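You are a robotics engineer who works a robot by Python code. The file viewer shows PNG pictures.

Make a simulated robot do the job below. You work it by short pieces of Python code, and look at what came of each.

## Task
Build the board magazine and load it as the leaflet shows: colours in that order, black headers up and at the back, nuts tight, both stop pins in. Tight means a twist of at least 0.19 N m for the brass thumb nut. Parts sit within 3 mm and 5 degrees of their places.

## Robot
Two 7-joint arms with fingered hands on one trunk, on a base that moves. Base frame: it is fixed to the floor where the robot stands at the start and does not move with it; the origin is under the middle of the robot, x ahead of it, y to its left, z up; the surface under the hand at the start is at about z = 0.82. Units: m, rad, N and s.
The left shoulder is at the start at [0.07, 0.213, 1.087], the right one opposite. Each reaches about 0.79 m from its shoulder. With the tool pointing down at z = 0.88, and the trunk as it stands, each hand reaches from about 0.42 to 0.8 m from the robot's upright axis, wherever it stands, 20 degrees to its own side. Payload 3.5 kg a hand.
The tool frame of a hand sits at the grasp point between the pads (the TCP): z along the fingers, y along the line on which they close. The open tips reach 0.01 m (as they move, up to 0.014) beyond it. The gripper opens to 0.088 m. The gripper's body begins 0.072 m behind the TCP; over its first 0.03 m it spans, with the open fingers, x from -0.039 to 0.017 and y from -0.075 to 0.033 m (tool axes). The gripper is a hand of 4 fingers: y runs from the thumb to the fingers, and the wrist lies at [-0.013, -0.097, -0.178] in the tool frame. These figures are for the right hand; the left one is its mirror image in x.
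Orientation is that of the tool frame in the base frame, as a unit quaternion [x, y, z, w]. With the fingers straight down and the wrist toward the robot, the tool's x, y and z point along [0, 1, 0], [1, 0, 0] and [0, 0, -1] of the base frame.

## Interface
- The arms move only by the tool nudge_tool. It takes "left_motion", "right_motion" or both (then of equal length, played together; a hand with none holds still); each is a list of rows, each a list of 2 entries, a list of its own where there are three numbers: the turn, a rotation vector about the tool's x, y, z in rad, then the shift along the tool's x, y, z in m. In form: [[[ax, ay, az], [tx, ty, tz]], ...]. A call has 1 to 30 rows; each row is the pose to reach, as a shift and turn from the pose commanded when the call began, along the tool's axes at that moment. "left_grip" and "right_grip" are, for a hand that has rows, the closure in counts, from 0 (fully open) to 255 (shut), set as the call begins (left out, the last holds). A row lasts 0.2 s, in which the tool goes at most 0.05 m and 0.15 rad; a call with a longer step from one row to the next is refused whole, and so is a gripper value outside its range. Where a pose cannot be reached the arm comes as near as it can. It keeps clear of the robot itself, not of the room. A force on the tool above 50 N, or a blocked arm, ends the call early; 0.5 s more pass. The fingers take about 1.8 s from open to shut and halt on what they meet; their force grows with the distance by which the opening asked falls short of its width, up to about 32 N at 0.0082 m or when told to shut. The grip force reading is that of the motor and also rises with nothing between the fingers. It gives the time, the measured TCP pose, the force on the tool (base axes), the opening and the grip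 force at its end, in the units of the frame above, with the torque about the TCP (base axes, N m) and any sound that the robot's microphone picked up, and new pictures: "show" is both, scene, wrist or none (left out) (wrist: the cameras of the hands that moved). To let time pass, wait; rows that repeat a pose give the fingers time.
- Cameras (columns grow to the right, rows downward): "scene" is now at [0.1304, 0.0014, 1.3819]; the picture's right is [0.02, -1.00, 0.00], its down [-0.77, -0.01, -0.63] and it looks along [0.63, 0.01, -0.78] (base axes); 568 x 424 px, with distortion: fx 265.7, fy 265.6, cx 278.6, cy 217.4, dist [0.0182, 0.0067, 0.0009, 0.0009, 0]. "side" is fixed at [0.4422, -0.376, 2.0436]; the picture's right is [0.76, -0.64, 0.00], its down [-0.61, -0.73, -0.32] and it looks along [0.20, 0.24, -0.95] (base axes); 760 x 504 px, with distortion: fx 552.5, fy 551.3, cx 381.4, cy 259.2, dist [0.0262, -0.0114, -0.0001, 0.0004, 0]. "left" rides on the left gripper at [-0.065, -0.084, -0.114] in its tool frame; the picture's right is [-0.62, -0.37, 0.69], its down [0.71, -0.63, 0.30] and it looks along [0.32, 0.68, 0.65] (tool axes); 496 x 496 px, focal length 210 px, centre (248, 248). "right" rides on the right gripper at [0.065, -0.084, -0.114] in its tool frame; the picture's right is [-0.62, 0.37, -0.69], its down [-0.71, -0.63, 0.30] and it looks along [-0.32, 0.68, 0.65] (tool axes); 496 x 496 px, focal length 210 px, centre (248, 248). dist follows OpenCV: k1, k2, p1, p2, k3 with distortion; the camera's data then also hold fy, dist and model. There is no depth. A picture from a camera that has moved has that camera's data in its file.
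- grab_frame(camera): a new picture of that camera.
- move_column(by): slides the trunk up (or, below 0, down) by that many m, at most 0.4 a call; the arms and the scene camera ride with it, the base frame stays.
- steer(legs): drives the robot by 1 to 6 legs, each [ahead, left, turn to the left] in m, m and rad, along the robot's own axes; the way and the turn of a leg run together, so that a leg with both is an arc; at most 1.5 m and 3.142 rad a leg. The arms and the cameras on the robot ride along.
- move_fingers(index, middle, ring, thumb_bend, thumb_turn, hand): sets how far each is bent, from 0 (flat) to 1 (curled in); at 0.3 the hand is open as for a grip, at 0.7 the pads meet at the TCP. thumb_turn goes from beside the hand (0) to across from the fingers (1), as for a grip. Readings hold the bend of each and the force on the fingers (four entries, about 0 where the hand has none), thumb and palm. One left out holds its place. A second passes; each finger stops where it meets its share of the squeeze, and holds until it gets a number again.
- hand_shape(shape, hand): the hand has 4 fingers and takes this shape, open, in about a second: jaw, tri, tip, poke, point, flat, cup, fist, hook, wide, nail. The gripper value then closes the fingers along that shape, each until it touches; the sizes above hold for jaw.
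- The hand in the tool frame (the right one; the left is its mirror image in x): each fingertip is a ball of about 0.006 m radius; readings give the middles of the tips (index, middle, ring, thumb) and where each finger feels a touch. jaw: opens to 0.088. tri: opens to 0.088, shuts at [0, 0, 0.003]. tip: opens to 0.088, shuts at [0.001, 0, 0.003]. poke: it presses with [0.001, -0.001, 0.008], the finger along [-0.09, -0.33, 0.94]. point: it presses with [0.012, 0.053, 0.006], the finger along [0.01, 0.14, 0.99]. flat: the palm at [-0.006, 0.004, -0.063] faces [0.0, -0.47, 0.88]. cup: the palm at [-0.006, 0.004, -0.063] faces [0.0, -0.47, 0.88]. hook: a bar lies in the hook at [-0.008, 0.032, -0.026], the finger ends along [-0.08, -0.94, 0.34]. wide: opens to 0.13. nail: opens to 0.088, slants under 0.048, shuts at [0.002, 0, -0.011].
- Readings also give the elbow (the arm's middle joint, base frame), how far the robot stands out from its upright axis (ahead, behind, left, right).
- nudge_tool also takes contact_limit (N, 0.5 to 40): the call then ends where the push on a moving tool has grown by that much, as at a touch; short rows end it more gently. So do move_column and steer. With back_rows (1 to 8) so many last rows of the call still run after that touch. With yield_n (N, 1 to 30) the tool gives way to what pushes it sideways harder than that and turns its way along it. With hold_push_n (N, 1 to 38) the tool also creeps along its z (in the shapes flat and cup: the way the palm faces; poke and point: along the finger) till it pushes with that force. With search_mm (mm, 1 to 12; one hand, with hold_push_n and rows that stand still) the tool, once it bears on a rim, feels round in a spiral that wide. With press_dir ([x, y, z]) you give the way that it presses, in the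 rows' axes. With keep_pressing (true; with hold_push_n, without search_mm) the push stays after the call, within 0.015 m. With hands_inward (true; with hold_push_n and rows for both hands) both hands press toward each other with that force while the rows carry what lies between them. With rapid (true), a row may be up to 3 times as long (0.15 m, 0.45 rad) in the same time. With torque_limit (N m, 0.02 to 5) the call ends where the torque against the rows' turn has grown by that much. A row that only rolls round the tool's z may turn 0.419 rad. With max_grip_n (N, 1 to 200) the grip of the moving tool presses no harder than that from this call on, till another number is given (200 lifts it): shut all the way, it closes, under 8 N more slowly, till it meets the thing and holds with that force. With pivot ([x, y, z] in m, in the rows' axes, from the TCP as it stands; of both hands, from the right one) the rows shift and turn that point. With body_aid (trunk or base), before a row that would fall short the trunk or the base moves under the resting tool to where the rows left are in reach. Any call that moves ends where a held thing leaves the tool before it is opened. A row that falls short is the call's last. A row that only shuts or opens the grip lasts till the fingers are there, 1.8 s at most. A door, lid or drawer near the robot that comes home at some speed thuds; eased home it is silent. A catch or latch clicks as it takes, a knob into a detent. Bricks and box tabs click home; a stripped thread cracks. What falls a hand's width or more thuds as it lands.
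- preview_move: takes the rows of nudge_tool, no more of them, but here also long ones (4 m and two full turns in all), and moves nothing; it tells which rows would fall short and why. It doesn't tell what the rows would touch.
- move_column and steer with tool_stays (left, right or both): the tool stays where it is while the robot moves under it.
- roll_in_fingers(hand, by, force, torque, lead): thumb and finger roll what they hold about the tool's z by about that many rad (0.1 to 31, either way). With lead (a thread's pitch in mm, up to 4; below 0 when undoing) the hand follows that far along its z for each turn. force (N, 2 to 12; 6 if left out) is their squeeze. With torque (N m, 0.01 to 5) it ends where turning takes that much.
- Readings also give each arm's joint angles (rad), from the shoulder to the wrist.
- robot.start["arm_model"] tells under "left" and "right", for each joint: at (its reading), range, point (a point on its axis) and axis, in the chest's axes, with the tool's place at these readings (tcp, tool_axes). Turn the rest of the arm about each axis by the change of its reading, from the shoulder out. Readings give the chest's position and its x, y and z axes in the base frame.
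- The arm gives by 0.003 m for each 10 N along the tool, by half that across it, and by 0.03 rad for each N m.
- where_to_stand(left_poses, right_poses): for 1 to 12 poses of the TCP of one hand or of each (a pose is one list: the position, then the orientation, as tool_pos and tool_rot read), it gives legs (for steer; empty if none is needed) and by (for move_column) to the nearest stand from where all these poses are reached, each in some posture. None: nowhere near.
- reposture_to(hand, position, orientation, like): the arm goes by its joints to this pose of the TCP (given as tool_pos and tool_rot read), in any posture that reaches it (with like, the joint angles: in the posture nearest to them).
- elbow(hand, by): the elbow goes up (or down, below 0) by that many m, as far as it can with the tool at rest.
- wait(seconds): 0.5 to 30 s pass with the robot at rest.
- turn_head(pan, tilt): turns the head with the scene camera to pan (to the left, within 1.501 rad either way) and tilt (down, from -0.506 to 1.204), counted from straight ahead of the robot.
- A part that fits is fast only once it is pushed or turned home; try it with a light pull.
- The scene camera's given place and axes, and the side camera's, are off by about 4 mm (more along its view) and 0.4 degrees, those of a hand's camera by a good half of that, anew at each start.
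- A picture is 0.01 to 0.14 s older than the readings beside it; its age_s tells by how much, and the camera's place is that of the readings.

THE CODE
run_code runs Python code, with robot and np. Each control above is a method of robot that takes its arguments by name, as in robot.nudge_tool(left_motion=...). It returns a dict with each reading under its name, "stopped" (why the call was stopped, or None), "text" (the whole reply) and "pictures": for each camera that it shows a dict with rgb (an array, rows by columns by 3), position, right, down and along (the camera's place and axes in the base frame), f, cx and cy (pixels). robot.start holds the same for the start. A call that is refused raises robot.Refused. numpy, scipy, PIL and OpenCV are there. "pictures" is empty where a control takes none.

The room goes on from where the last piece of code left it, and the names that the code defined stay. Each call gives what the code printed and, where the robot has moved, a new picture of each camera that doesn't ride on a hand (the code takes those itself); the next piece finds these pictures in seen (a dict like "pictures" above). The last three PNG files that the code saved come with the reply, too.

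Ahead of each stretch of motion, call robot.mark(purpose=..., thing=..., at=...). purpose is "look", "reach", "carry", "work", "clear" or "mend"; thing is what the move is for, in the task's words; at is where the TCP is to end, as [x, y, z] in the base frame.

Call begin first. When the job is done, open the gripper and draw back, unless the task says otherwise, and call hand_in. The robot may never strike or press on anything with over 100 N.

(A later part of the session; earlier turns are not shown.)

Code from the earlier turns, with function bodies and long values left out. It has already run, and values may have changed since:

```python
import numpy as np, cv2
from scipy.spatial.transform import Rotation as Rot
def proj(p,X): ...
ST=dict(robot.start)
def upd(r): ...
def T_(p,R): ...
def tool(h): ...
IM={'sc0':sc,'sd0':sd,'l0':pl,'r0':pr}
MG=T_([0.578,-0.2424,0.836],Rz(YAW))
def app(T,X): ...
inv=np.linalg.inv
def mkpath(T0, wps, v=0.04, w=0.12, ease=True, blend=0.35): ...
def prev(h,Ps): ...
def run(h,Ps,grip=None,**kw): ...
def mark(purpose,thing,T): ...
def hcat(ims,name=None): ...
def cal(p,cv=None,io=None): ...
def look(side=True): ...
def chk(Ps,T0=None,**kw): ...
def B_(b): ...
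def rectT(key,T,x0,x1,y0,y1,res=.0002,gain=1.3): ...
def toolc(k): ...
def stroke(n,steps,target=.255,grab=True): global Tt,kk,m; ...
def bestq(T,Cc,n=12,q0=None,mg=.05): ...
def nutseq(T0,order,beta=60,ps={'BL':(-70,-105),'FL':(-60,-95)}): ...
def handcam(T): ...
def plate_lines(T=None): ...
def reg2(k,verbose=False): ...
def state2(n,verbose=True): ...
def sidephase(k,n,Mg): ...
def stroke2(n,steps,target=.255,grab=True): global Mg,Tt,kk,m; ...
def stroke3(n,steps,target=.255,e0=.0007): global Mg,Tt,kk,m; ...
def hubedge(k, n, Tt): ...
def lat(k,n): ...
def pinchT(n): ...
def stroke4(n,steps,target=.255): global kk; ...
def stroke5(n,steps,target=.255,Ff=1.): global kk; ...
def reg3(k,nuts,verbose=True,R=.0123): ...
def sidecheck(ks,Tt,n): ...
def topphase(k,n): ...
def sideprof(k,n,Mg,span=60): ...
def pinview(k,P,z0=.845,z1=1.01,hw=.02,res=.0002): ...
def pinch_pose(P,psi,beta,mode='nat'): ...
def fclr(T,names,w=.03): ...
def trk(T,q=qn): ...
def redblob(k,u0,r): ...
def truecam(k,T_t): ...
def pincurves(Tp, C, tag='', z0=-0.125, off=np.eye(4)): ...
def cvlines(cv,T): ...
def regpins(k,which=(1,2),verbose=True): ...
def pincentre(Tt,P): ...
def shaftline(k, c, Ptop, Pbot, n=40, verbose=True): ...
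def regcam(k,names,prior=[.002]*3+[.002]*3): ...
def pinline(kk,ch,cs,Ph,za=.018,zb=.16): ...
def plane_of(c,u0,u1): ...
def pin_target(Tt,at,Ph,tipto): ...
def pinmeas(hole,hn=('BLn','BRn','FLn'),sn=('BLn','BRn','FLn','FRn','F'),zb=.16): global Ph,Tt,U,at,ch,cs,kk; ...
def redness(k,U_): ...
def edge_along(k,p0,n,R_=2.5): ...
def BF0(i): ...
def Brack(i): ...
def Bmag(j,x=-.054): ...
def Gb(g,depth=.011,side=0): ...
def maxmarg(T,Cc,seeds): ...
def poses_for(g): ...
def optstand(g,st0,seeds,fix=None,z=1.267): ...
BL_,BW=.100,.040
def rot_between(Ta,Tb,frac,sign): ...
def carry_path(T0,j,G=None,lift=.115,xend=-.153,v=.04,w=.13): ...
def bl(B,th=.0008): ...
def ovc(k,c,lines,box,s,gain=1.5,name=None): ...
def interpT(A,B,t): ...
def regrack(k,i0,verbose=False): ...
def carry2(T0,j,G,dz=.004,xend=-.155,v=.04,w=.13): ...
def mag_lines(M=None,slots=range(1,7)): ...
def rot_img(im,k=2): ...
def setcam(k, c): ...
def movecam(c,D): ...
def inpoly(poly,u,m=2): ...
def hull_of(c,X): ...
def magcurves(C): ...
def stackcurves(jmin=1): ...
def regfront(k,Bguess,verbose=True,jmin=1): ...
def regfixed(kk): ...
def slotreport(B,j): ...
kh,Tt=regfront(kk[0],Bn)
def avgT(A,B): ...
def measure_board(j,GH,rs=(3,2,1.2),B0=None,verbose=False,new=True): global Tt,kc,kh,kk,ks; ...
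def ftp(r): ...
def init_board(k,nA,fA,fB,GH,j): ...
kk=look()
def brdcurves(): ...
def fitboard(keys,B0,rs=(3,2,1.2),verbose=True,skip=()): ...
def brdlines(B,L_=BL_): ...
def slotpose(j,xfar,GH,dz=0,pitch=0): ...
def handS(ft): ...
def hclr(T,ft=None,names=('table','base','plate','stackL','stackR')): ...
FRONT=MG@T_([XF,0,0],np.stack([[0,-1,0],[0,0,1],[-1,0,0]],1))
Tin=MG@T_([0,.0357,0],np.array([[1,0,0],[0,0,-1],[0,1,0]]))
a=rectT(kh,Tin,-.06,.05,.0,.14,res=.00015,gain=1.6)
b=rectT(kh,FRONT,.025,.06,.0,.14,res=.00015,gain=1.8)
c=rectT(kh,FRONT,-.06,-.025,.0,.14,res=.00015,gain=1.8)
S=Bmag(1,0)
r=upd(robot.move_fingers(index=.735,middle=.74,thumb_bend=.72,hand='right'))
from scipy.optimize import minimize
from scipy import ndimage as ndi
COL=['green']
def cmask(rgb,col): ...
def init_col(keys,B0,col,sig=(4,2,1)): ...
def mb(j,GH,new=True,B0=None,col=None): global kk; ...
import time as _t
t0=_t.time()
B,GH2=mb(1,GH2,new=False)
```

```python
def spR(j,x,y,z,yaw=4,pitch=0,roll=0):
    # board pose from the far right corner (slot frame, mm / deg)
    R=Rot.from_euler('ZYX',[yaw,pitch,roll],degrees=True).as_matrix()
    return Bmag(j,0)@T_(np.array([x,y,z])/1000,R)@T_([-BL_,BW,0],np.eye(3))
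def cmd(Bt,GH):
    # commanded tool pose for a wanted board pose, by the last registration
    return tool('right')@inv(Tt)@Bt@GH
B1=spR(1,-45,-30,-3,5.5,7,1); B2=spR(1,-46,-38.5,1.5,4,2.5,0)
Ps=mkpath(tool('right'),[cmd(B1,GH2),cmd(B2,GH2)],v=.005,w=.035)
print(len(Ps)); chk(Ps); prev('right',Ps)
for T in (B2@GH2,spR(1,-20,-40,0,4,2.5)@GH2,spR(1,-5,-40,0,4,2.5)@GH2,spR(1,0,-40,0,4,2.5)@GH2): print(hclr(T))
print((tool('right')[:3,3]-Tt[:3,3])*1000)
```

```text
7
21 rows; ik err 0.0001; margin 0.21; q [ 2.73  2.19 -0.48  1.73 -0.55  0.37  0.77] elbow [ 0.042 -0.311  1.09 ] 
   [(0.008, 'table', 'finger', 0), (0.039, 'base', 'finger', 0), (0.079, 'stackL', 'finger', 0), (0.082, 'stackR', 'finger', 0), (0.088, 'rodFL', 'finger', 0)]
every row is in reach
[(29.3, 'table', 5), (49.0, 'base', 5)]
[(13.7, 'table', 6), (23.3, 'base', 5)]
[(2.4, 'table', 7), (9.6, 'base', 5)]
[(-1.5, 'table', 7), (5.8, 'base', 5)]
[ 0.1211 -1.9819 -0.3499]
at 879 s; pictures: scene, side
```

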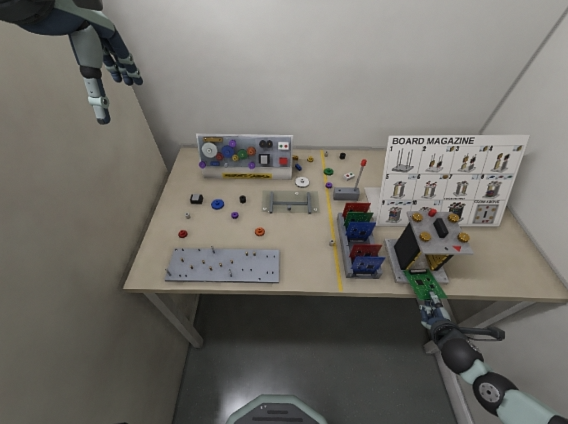

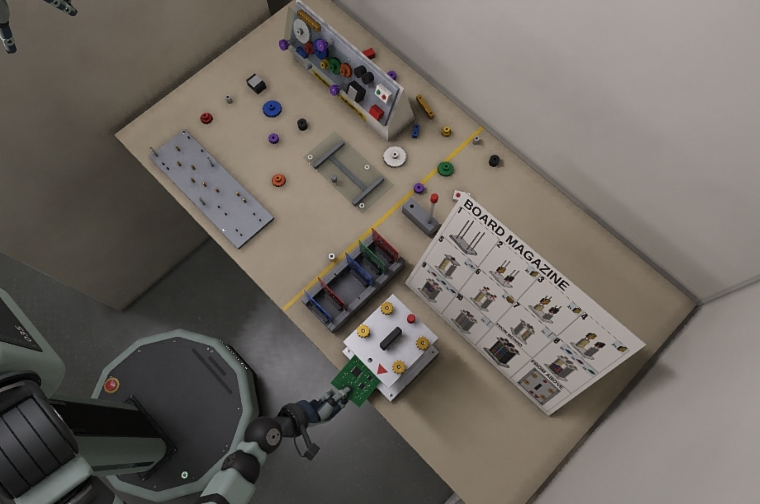

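```python
mark('mend','green board',Ps[-1])
r=run('right',Ps+[Ps[-1]]); ftp(r)
B,GH2=mb(1,GH2)
```

```text
t 880.3 stopped: None | pos [0.4454, -0.2607, 0.8513] F [0.1, 0.2, -0.6] M [0.01, 0.05, -0.01] w 0.0 ff 5.1
  q [2.737, 2.197, -0.485, 1.733, -0.553, 0.368, 0.764] elbow [0.0395, -0.3086, 1.0905] chest [-0.0092, 0.1319, 1.268] fingers [1.6, 3.7, 0.1, 0.0, 5.0, 0.0]
  extra {'right_touch': [[0.0049, 0.0012, 0.003], [-0.0048, -0.0006, 0.0037], None, [-0.0004, -0.0029, 0.001]], "right joints allow a turn about the tool's z of": [1.745, -0.873]}
  err mm [2.6574 0.3721 0.4965] deg [-0.173  -0.0265 -0.0902]
t 880.3 bend [0.71, 0.72, 1.0, 0.69, 1.0] tips [[0.0052, 0.0049, 0.0018], [-0.0086, 0.0035, 0.0011], [-0.0004, -0.0071, 0.0016]] ff [1.6, 3.7, 5.0] w 0.0 5.1 F [0.1, 0.2, -0.6]
far L [-56.3  41.2   2.5] far R [-50.  -38.4  -1.2] near L [-155.7   33.    10.3] near R [-149.4  -46.7    6.6] roll,pitch,yaw deg [2.47 4.55 4.63]
far L [-51.9  41.8  -1.1] far R [-45.9 -37.9  -3.8] near L [-151.1   34.1    8.3] near R [-145.2  -45.6    5.7] roll,pitch,yaw deg [1.7  5.48 4.34]
far L [-50.8  42.   -1.6] far R [-44.8 -37.8  -4.4] near L [-149.9   34.2    9.1] near R [-144.   -45.5    6.3] roll,pitch,yaw deg [1.79 6.23 4.38]
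change in hand: pos mm [ 5.07  0.7  -0.61] rot deg [-0.64  1.38 -0.33]
r202c box (120, 235, 270, 355) s 5.5
sc202c box (398, 261, 459, 310) s 5
sd202c box (323, 346, 394, 419) s 4
at 880 s; pictures: scene, side, a.png
```

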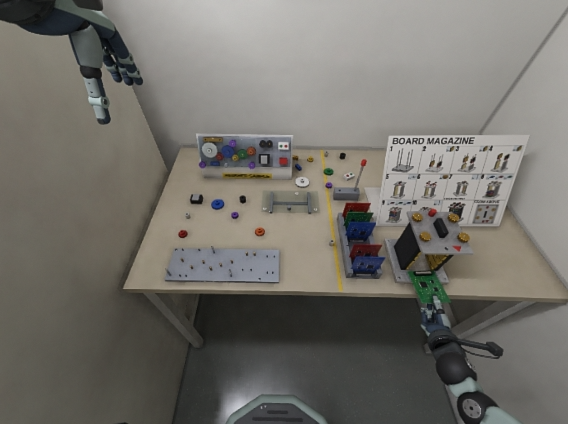

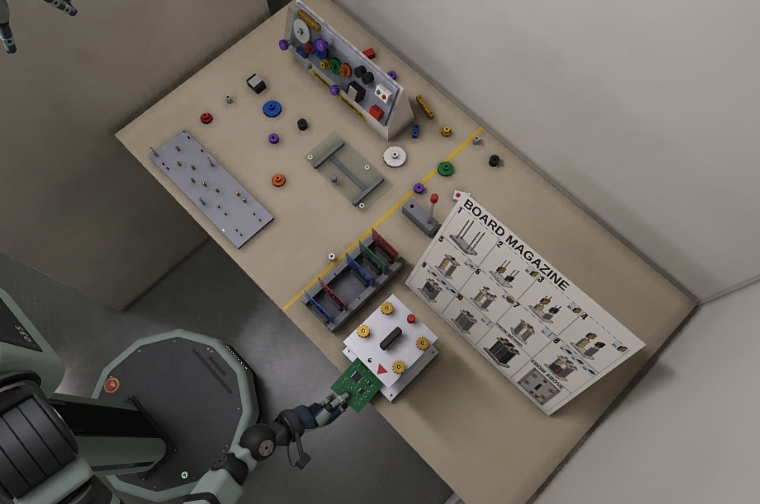

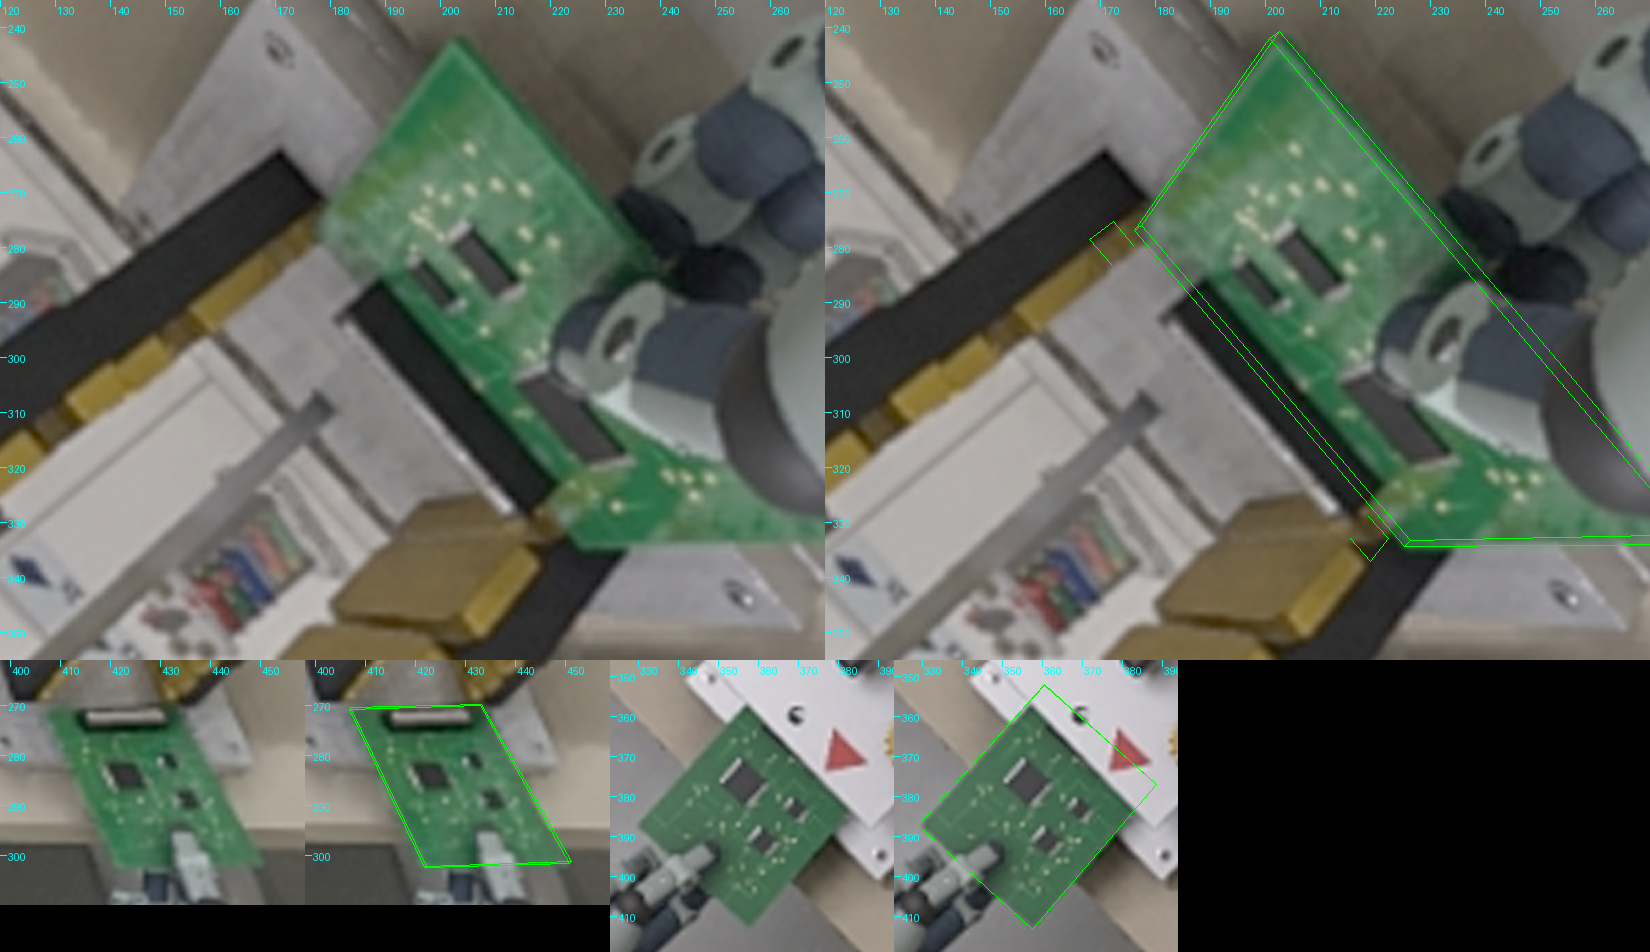

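```python
B,GH2=measure_board(1,GH2,B0=B,rs=(2,1.5,1.2,1.2))
B,GH2=measure_board(1,GH2,B0=B,rs=(2,1.5,1.2,1.2),new=False,verbose=True)
b=rectT(kh,FRONT,-.06,.06,-.005,.05,res=.0001,gain=1.6); b.save('b.png')
```

```text
far L [-51.5  41.9  -1.4] far R [-45.8 -37.9  -4.1] near L [-150.6   34.4    9.6] near R [-144.9  -45.3    7. ] roll,pitch,yaw deg [1.66 6.4  4.19]
far L [-50.8  42.   -1.6] far R [-44.8 -37.7  -4.5] near L [-149.9   34.2    9.3] near R [-143.9  -45.5    6.3] roll,pitch,yaw deg [1.87 6.3  4.38]
change in hand: pos mm [0.23 0.15 0.58] rot deg [ 0.03  0.42 -0.07]
r203c box (120, 235, 270, 355) s 5.5
sc203c box (398, 261, 459, 310) s 5
sd203c box (323, 346, 394, 419) s 4
r203 {'ps+1': (12, 0.02, 0.15), 'ps-1': (15, 0.05, 0.08), 'outL': (19, -0.11, 0.15), 'midL': (20, -0.21, 0.21), 'loL': (15, 0.02, 0.18), 'hiL': (5, -0.4, 0.79), 'outR': (20, -0.39, 0.39), 'midR': (20, 0.23, 0.23), 'inR': (20, 0.21, 0.21), 'loR': (15, -0.07, 0.31), 'hiR': (4, -0.06, 0.18)}
sd [0.26 0.07 0.06 1.1  5.96 1.32]
pos mm [ 1.33 -1.08  0.21] rot deg [ 0.01 -0.65  0.43]
r203c {'near': (8, -0.04, 0.05), 'sideA': (15, -0.06, 0.14), 'sideB': (7, 0.11, 0.23), 'farA': (3, 0.03, 0.07), 'farB': (2, 0.07, 0.09), 'hN': (12, 0.04, 0.05), 'hL': (3, -0.01, 0.07), 'hR': (4, 0.08, 0.08)}
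sd [0.77 0.24 0.39 4.17 2.71 3.46]
far L [-51.5  41.9  -1.4] far R [-45.8 -37.9  -4. ] near L [-150.6   34.4    9.6] near R [-144.9  -45.3    7. ] roll,pitch,yaw deg [1.66 6.4  4.19]
r203c {'near': (8, -0.05, 0.07), 'sideA': (15, 0.03, 0.19), 'sideB': (8, 0.17, 0.2), 'farA': (3, -0.03, 0.13), 'farB': (2, -0.03, 0.05), 'hN': (12, 0.03, 0.06), 'hL': (3, 0.16, 0.16), 'hR': (4, 0.03, 0.06)}
sd203c {'oA': (10, -0.04, 0.08), 'oB': (10, -0.24, 0.24), 'oN': (8, -0.06, 0.09)}
sc203c {'oA': (10, 0.3, 0.38), 'oB': (10, -0.02, 0.39), 'oN': (6, 0.22, 0.31), 'oF': (3, 0.45, 0.45)}
sd [0.26 0.17 0.19 3.62 2.02 2.64]
far L [-50.8  42.   -1.6] far R [-44.8 -37.7  -4.5] near L [-149.9   34.2    9.3] near R [-143.9  -45.5    6.3] roll,pitch,yaw deg [1.87 6.3  4.38]
change in hand: pos mm [-0.  0.  0.] rot deg [-0.  0. -0.]
r203c box (120, 235, 270, 355) s 5.5
sc203c box (398, 261, 459, 310) s 5
sd203c box (323, 346, 394, 419) s 4
at 880 s; pictures: a.png, b.png
```

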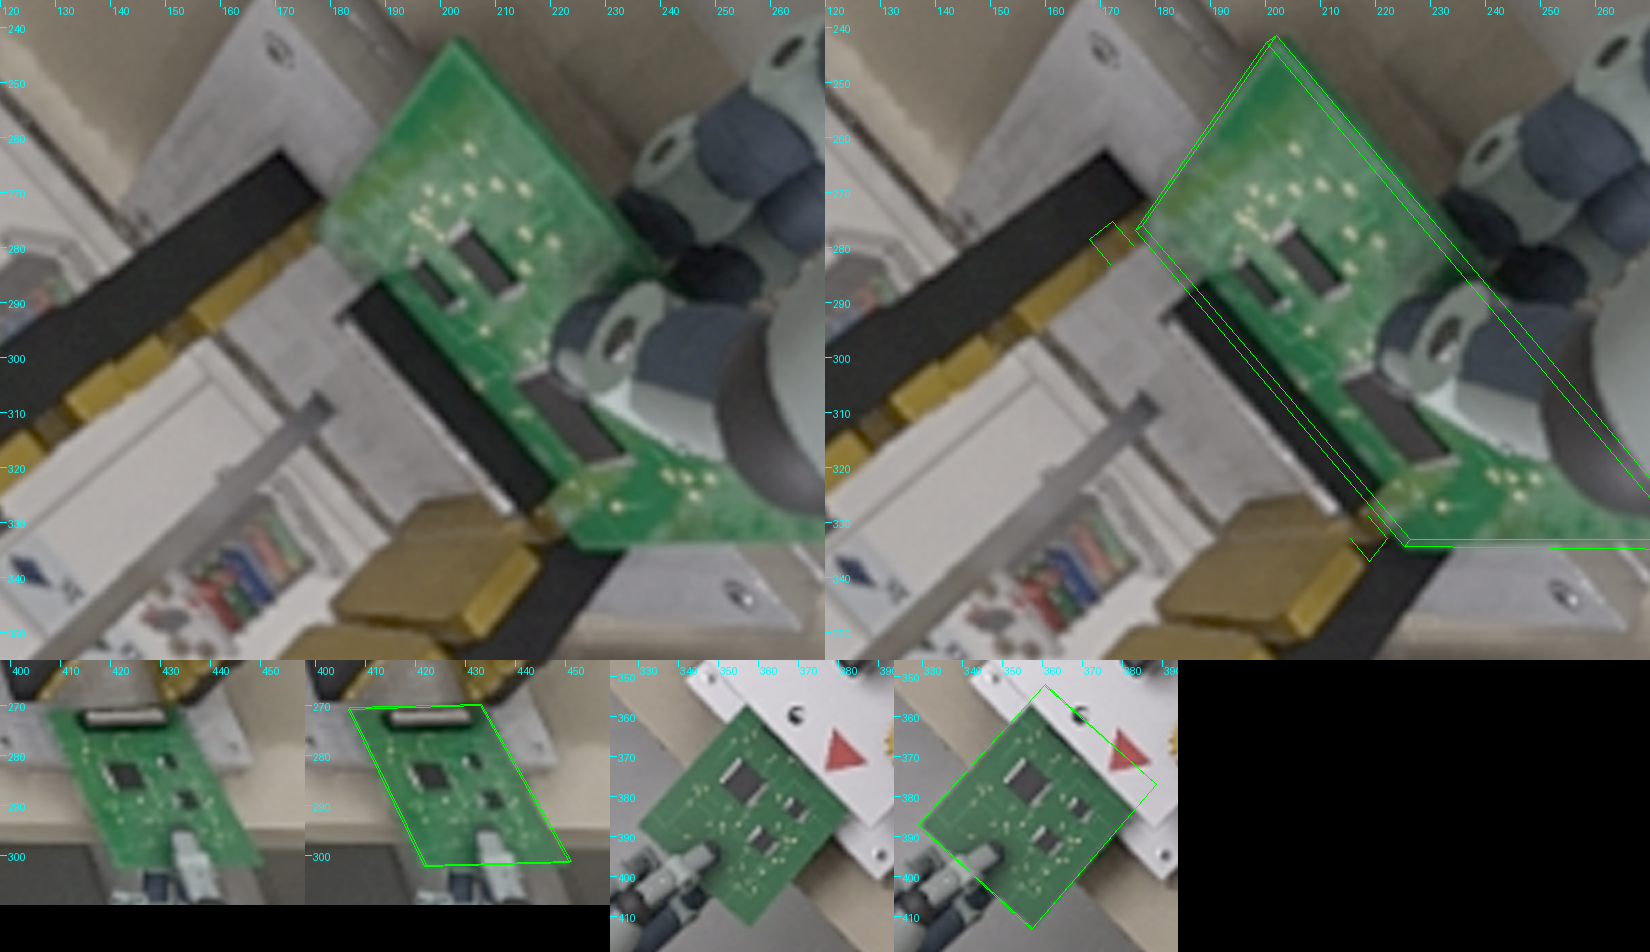

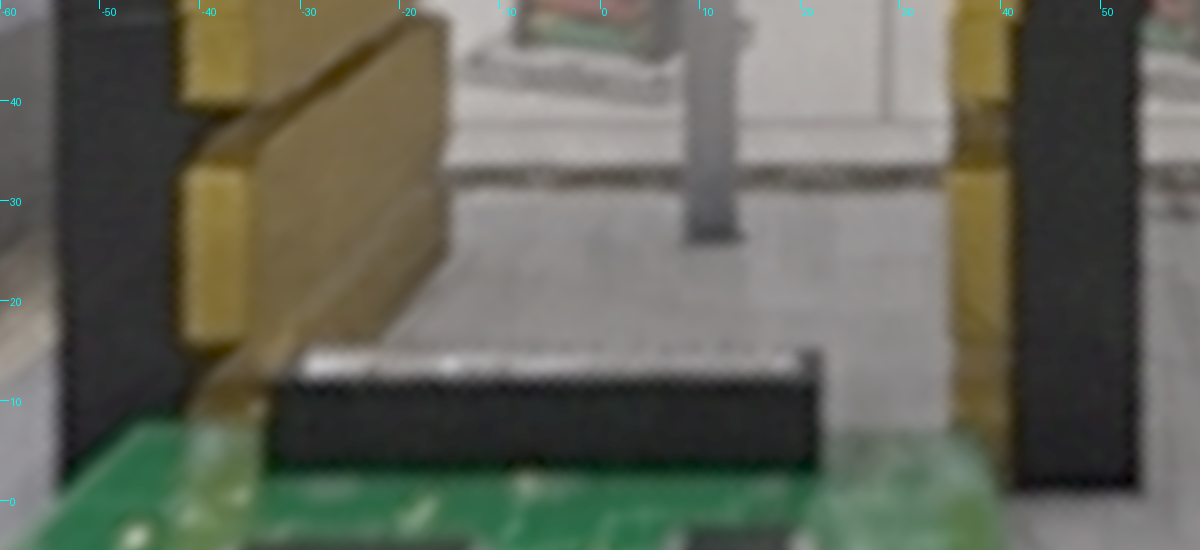

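```python
B2=spR(1,-44,-38.8,2.2,4,3.5,-.3)
Ps=mkpath(tool('right'),[cmd(B2,GH2)],v=.003,w=.025)
print(len(Ps))
mark('carry','green board',Ps[-1])
r=run('right',Ps); ftp(r)
B,GH2=measure_board(1,GH2,rs=(3,2,1.5,1.2))
b=rectT(kh,FRONT,-.06,.06,-.005,.05,res=.0001,gain=1.6); b.save('b.png')
```

```text
4
t 881.4 stopped: None | pos [0.4466, -0.26, 0.8506] F [0.6, -0.4, -0.4] M [-0.02, 0.03, 0.01] w 0.0 ff 5.8
  q [2.754, 2.238, -0.503, 1.691, -0.611, 0.318, 0.707] elbow [0.0413, -0.3017, 1.08] chest [-0.0093, 0.1319, 1.268] fingers [1.6, 3.9, 0.0, 0.0, 5.0, 0.0]
  extra {'right_touch': [[0.0047, 0.0013, 0.0029], [-0.0052, -0.0012, 0.0039], None, [-0.0014, -0.0033, 0.0004]], "right joints allow a turn about the tool's z of": [1.745, -0.698]}
  err mm [-0.0315  1.127  -1.339 ] deg [0.1946 0.3158 0.183 ]
t 881.4 bend [0.71, 0.72, 1.0, 0.69, 1.0] tips [[0.0052, 0.0049, 0.0018], [-0.0086, 0.0035, 0.0011], [-0.0004, -0.0071, 0.0016]] ff [1.6, 3.9, 5.0] w 0.0 5.8 F [0.6, -0.4, -0.4]
far L [-51.   41.1   2.3] far R [-46.6 -38.8   3.3] near L [-150.6   35.8    8.8] near R [-146.3  -44.1    9.8] roll,pitch,yaw deg [-0.83  3.69  3.08]
far L [-49.1  41.9   1.5] far R [-42.6 -37.8   2.1] near L [-148.6   33.9    7.1] near R [-142.1  -45.9    7.7] roll,pitch,yaw deg [-0.56  3.16  4.65]
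change in hand: pos mm [-1.53  0.88  0.66] rot deg [-0.41  0.08 -0.36]
r204c box (120, 235, 270, 355) s 5.5
sc204c box (399, 260, 459, 310) s 5
sd204c box (323, 345, 395, 418) s 4
at 881 s; pictures: scene, side, a.png, b.png
```

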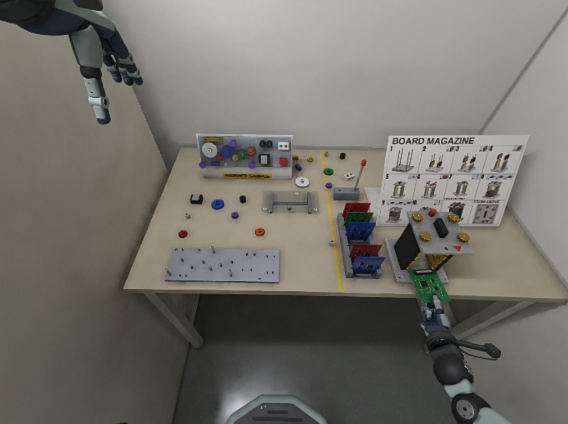

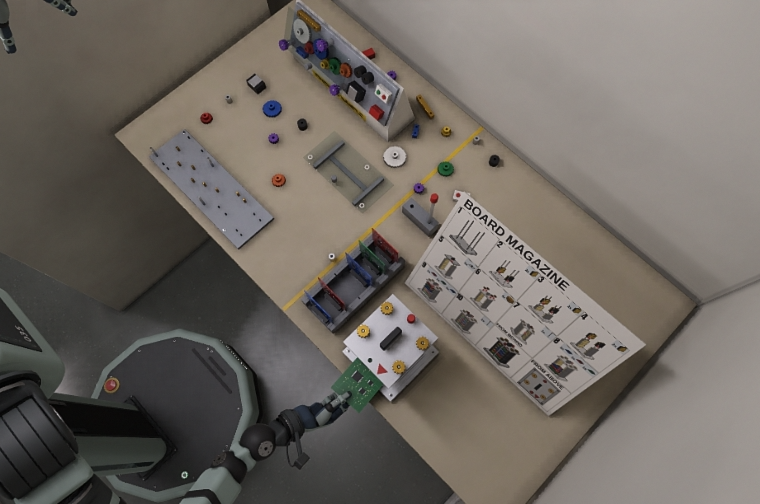

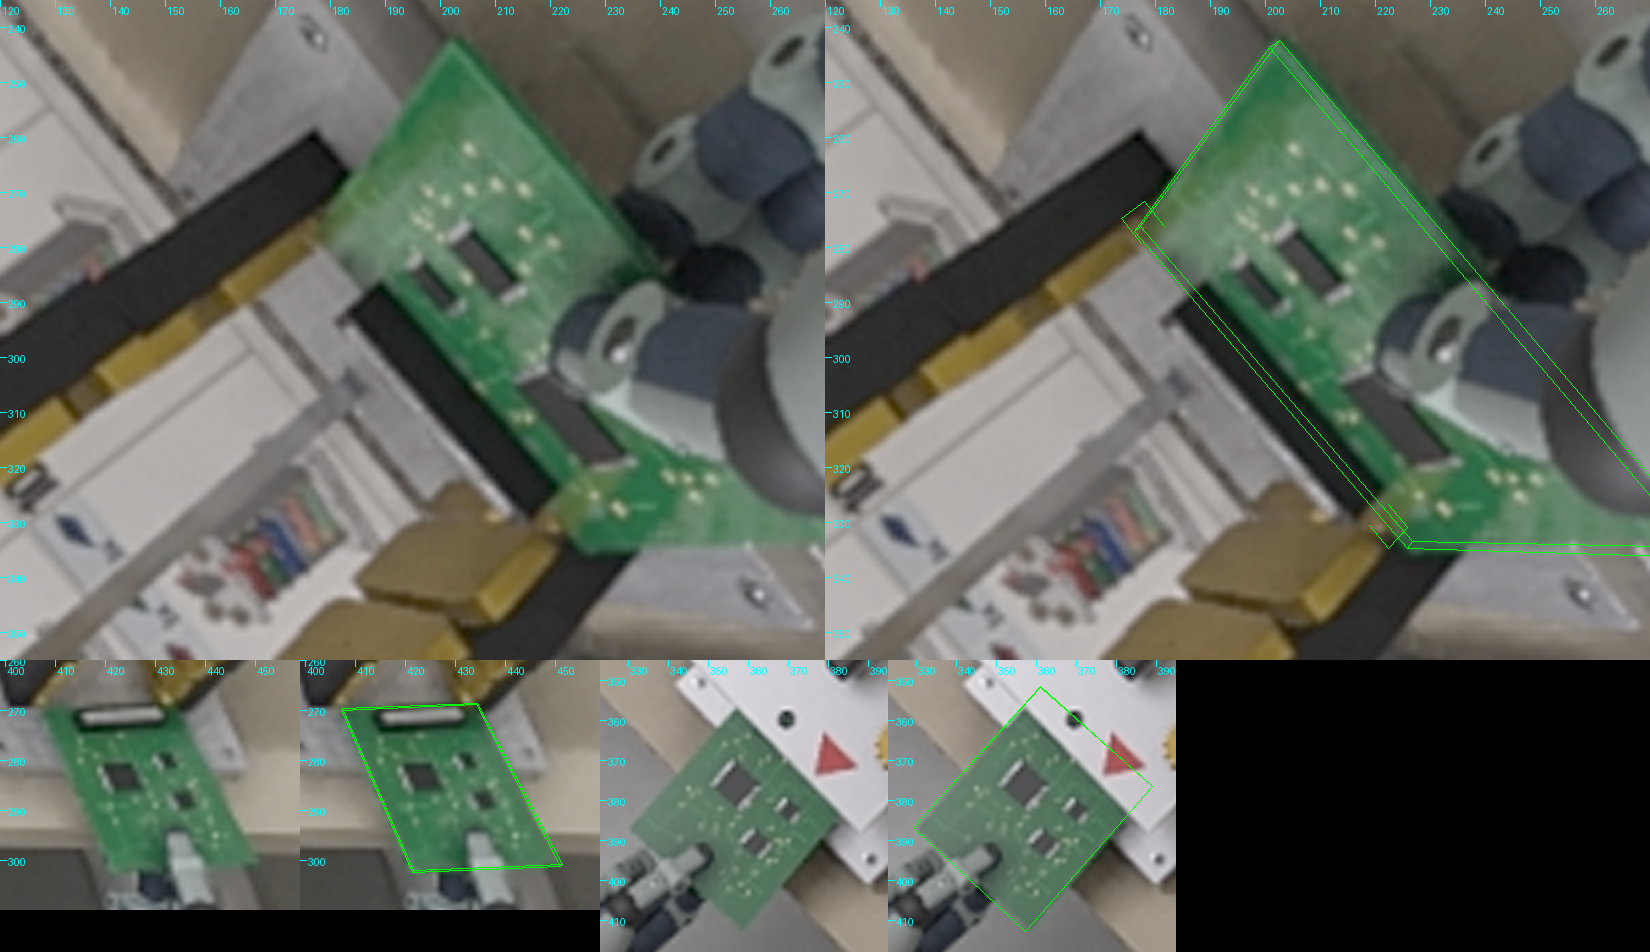

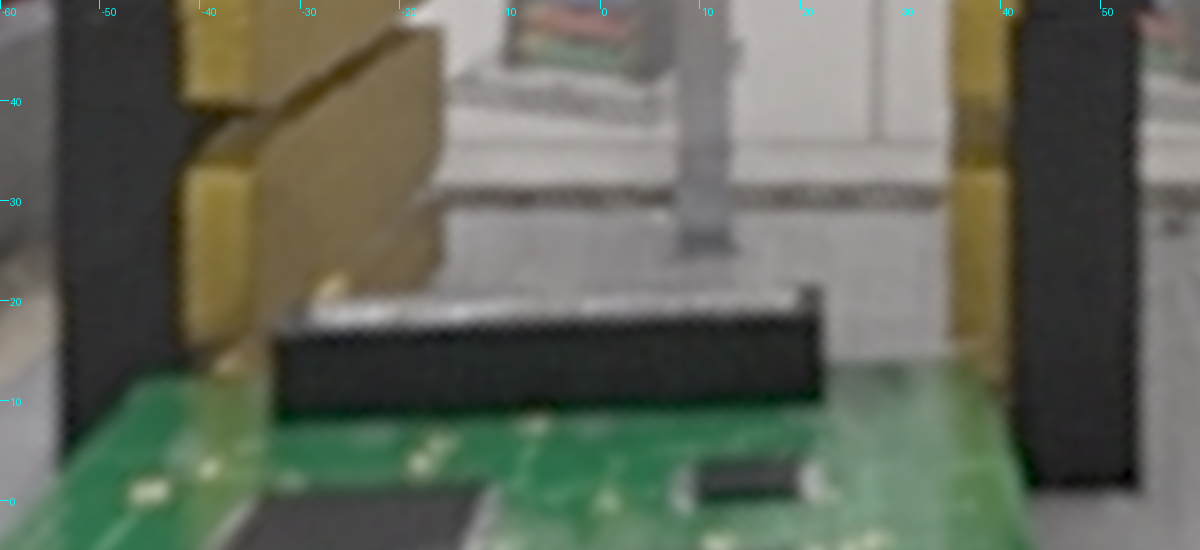

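```python
S=Bmag(1,0)
def shS(T,d): return T_(T[:3,3]+MG[:3,:3]@np.array(d)/1000,T[:3,:3])
T0=tool('right')
Ps=[shS(T0,d) for d in([.3,-.8,-1.5],[1.5,-1.5,-1.9],[4,-1.9,-1.9],[6.5,-2.3,-1.9],[9,-2.4,-2.0],[11.5,-2.3,-2.2],[14,-2.0,-2.4])]
mark('carry','green board',Ps[-1])
r=run('right',Ps); ftp(r)
B,GH3=measure_board(1,GH2,rs=(3,2,1.5,1.2))
b=rectT(kh,FRONT,-.06,.06,-.005,.05,res=.0001,gain=1.6); b.save('b.png')
```

```text
t 883.1 stopped: None | pos [0.4595, -0.2617, 0.8489] F [0.5, 0.0, -0.1] M [0.0, 0.03, 0.01] w 0.0 ff 4.9
  q [2.801, 2.253, -0.503, 1.658, -0.576, 0.319, 0.712] elbow [0.048, -0.2982, 1.0732] chest [-0.0091, 0.1319, 1.268] fingers [1.6, 3.9, 0.1, 0.1, 5.1, 0.0]
  extra {'right_touch': [[0.0057, 0.001, 0.0028], [-0.0055, -0.0009, 0.0039], None, [-0.0012, -0.0025, 0.0011]], "right joints allow a turn about the tool's z of": [1.571, -0.698]}
  err mm [-1.2099 -0.7456  0.7   ] deg [-0.0486 -0.0774 -0.1715]
t 883.1 bend [0.71, 0.72, 1.0, 0.69, 1.0] tips [[0.0052, 0.0049, 0.0018], [-0.0086, 0.0035, 0.0011], [-0.0004, -0.0071, 0.0016]] ff [1.6, 3.9, 5.1] w 0.0 4.9 F [0.5, 0.0, -0.1]
far L [-36.5  39.8   0.4] far R [-31.4 -40.    0.8] near L [-136.2   33.5    6.5] near R [-131.   -46.4    6.9] roll,pitch,yaw deg [-0.39  3.47  3.67]
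far L [-36.3  40.2   0.5] far R [-29.8 -39.6   0.2] near L [-135.8   32.     6.3] near R [-129.3  -47.7    6. ] roll,pitch,yaw deg [0.09 3.32 4.68]
change in hand: pos mm [ 0.55 -0.3  -0.08] rot deg [0.47 0.09 0.32]
r205c box (120, 235, 270, 355) s 5.5
sc205c box (398, 256, 457, 305) s 5
sd205c box (328, 341, 400, 414) s 4
at 883 s; pictures: scene, side, a.png, b.png
```

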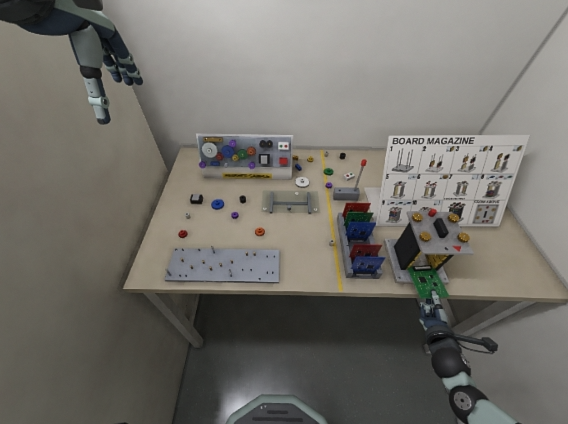

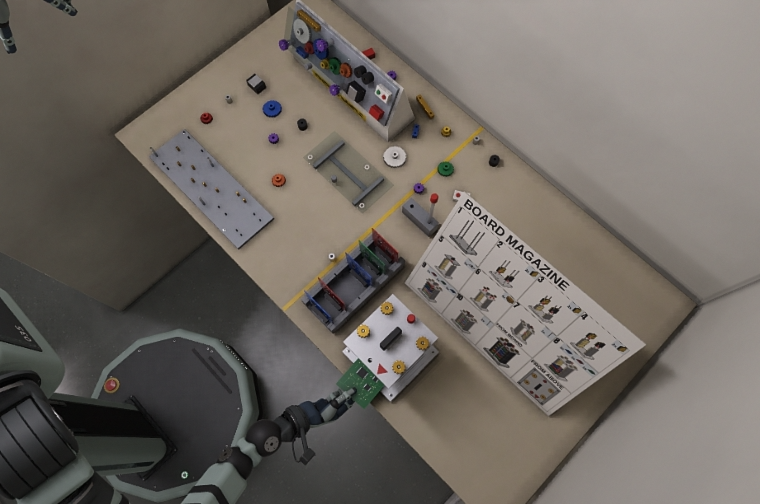

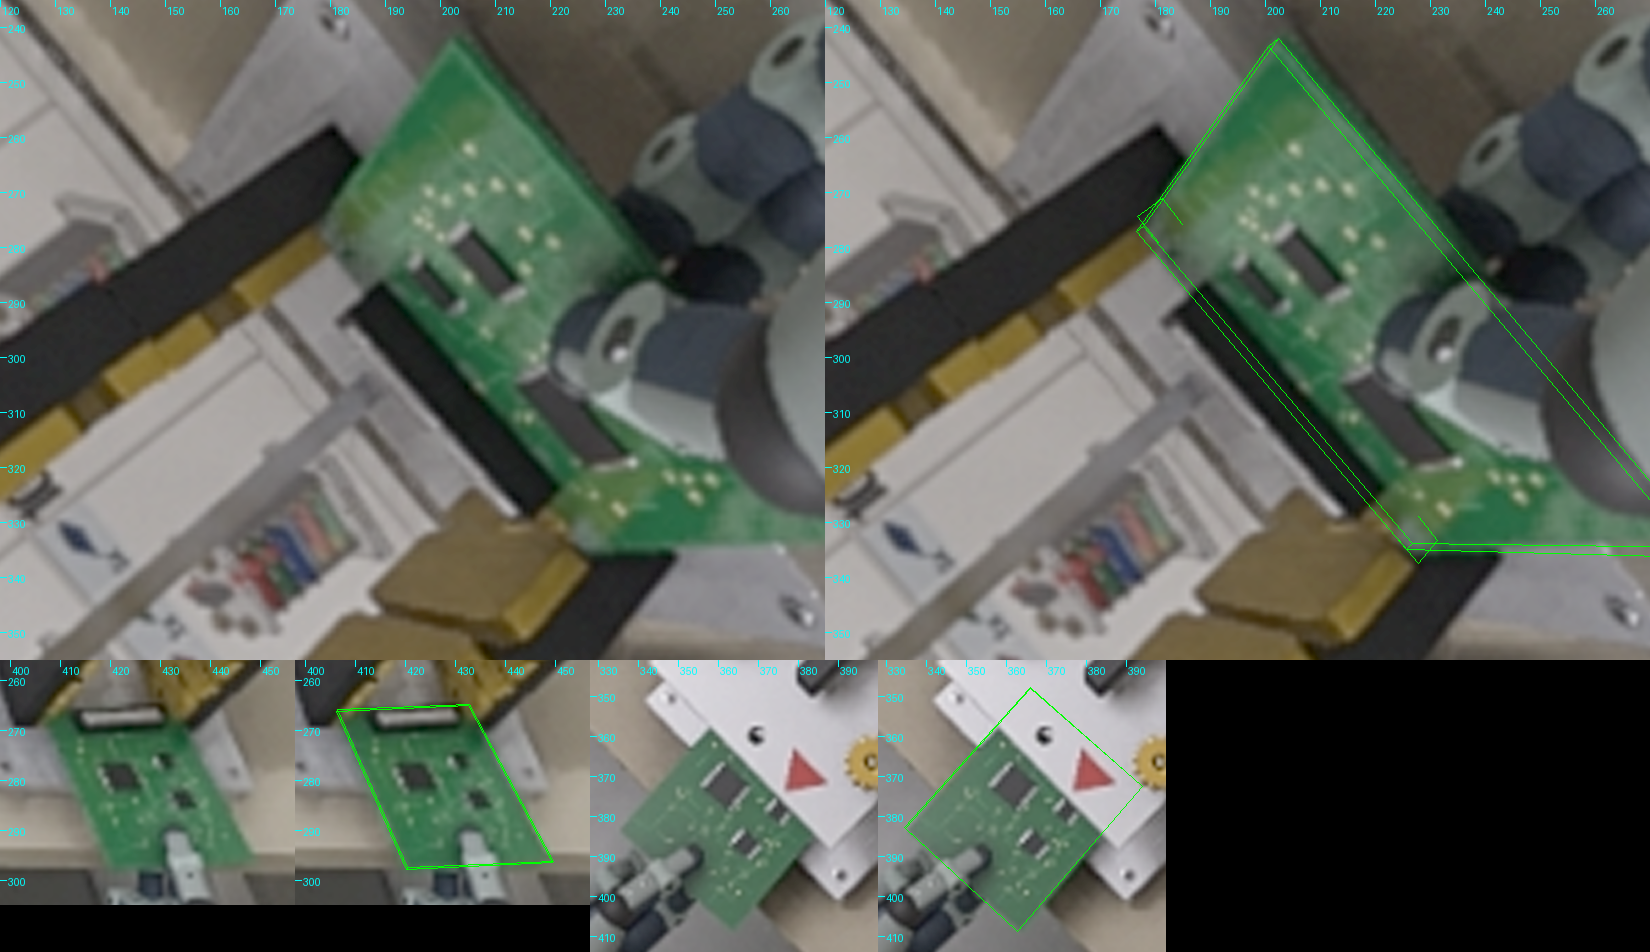

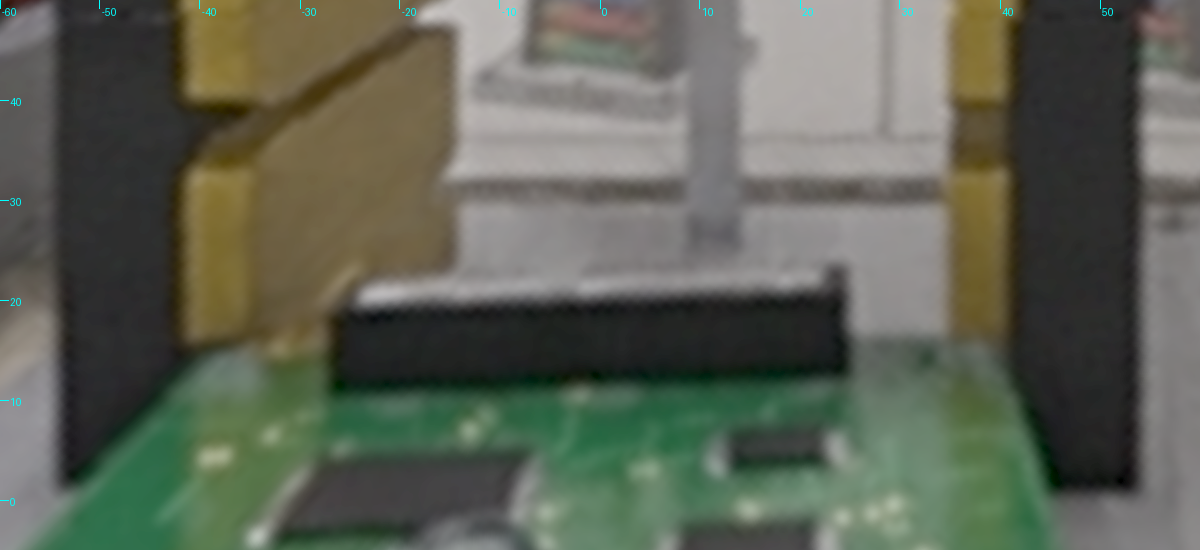

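```python
GH2=avgT(GH2,GH3)
def rotS(T,P,ypr):
    # turn a pose about point P (base frame) by yaw,pitch,roll in magazine axes
    R=MG[:3,:3]@Rot.from_euler('ZYX',ypr,degrees=True).as_matrix()@MG[:3,:3].T
    return T_(P+R@(T[:3,3]-P),R@T[:3,:3])
def pinchpt(T,ft=None):
    ft=np.array(ST['right_fingertips'] if ft is None else ft); return app(T,(ft[3]+(ft[0]+ft[1])/2)/2)
def eul(T): 
    z=MG[:3,:3].T@T[:3,2]; x=MG[:3,:3].T@T[:3,0]; return np.degrees([np.arctan2(z[1],z[0]),-np.arcsin(z[2]),-np.arcsin(x[2])]).round(1)
print(eul(Tt), app(inv(S),pinchpt(Tt))*1000, app(inv(B),pinchpt(Tt))*1000)
print(app(inv(S)@Tt,np.array(ST['right_fingertips']))*1000)
pb=app(inv(B),pinchpt(Tt)); P0=app(B,[pb[0],pb[1],0])
def feedT(xfar,f,dp):
    tgt=app(S,[xfar/1000-BL_+pb[0],.0003+pb[1],.0004]); cur=P0+MG[:3,0]*((tgt-P0)@MG[:3,0])
    T=rotS(Tt,P0,[0,dp,0]); T[:3,3]+=cur+(tgt-cur)*f-P0; return T
for xf in(-20,-10,-4,0):
    for dp in(0,11,16): print(xf,dp,hclr(feedT(xf,1,dp)))
C=tool('right')@inv(Tt)
Ps=mkpath(tool('right'),[C@feedT(-26,.7,4),C@feedT(-18,1,9),C@feedT(-3,1,14)],v=.0045,w=.035); print(len(Ps)); chk(Ps); prev('right',Ps)
```

```text
[ -7.2 -10.8 -11.2] [-118.3924   -5.5847    3.2369] [14.9276  0.4915 -2.304 ]
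[[-118.1223  -13.0573   -1.6158]
 [-116.8132    0.6926   -3.0707]
 [-171.6967   21.3488   -9.8195]
 [-119.3171   -4.9872    8.8171]]
-20 0 [(7.2, 'table', 6), (18.6, 'base', 5)]
-20 11 [(9.9, 'table', 6), (20.2, 'base', 5)]
-20 16 [(11.3, 'table', 6), (21.0, 'base', 5)]
-10 0 [(1.5, 'table', 7), (8.8, 'base', 5)]
-10 11 [(7.2, 'table', 7), (10.4, 'base', 5)]
-10 16 [(9.6, 'table', 6), (11.1, 'base', 5)]
-4 0 [(-4.5, 'table', 7), (3.1, 'base', 5)]
-4 11 [(1.6, 'table', 7), (4.6, 'base', 5)]
-4 16 [(4.6, 'table', 7), (5.3, 'base', 5)]
0 0 [(-8.5, 'table', 7), (-0.3, 'base', 5)]
0 11 [(-1.8, 'table', 7), (1.0, 'base', 5)]
0 16 [(1.5, 'table', 7), (1.7, 'base', 5)]
10
30 rows; ik err 0.0001; margin 0.03; q [ 2.93  2.18 -0.46  1.72 -0.2   0.62  0.82] elbow [ 0.079 -0.31   1.086] 
   [(-0.018, 'table', 'finger', 17), (0.006, 'base', 'finger', 29), (0.047, 'stackL', 'finger', 28), (0.051, 'stackR', 'finger', 27), (0.058, 'rodFL', 'finger', 28), (0.074, 'rodFR', 'finger', 7)]
every row is in reach
at 883 s; pictures: scene, side
```

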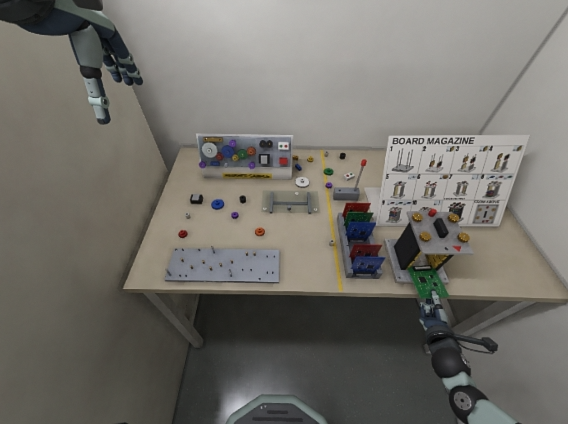

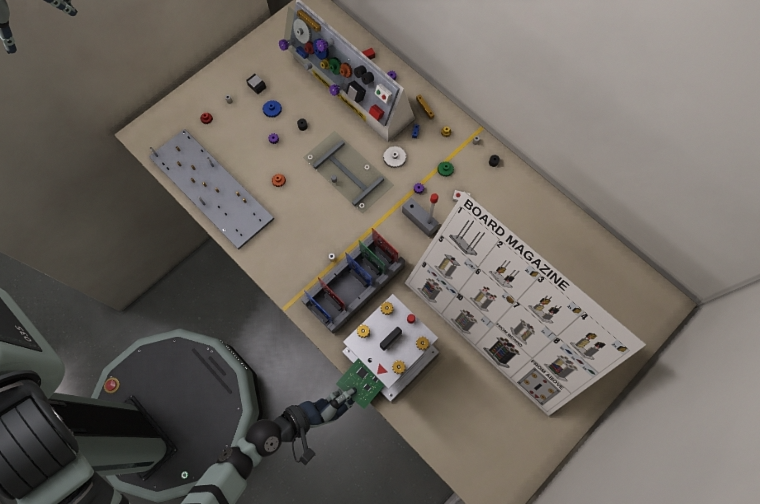

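```python
Ps=mkpath(tool('right'),[C@feedT(-27,.7,4),C@feedT(-19,1,9),C@feedT(-6,1,14)],v=.004,w=.03)
mark('carry','green board',Ps[-1])
r=run('right',Ps); ftp(r)
B,GH2=mb(1,GH2,B0=Bmag(1,-.106))
print(eul(Tt),hclr(Tt)); print(app(inv(S)@Tt,np.array(ST['right_fingertips']))*1000)
```

```text
t 885.4 stopped: None | pos [0.4794, -0.2517, 0.8462] F [-12.8, -2.8, 6.2] M [-0.04, 0.34, 0.06] w 0.0 ff 15.7
  q [2.852, 2.244, -0.337, 1.752, -0.168, 0.616, 0.749] elbow [0.0606, -0.3005, 1.0778] chest [-0.0127, 0.1332, 1.2674] fingers [2.1, 19.6, 0.0, 0.0, 9.6, 0.0]
  extra {'right_touch': [[0.0068, 0.0016, 0.0014], [-0.0085, 0.0244, -0.0093], None, [0.0, -0.002, 0.0028]], "right joints allow a turn about the tool's z of": [1.571, -0.524]}
  err mm [-5.8376  1.5893  1.9324] deg [-0.3081  0.3463  0.1034]
t 885.4 bend [0.71, 0.72, 1.0, 0.7, 1.0] tips [[0.0047, 0.005, 0.003], [-0.0079, 0.0027, -0.0001], [0.0012, -0.0056, 0.003]] ff [2.1, 19.6, 9.6] w 0.0 15.7 F [-12.8, -2.8, 6.2]
far L [-25.1  46.3  -1.8] far R [-17.4 -33.2   1.7] near L [-124.6   36.9    1.8] near R [-116.9  -42.7    5.4] roll,pitch,yaw deg [-2.65  1.98  5.47]
far L [-23.   45.4  -5.4] far R [-17.  -34.    1.7] near L [-122.6   38.3   -0.3] near R [-116.6  -41.1    6.9] roll,pitch,yaw deg [-5.26  2.78  4.2 ]
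far L [-23.6  45.6  -6.4] far R [-16.4 -34.   -3.6] near L [-122.8   37.     2.9] near R [-115.6  -42.6    5.7] roll,pitch,yaw deg [-2.19  5.25  5.05]
change in hand: pos mm [1.61 0.7  0.  ] rot deg [-0.96  1.89 -0.83]
r206c box (120, 235, 270, 355) s 5.5
sc206c box (394, 252, 453, 300) s 5
sd206c box (331, 336, 402, 408) s 4
[ -7.2   3.6 -13.3] [(11.8, 'table', 6), (13.8, 'base', 0)]
[[ -97.9502   -6.6989   -5.1921]
 [ -99.4662    6.383    -5.6673]
 [-153.0739   27.4424    0.5756]
 [ -96.6218   -0.9657    4.2934]]
at 885 s; pictures: scene, side, a.png
```

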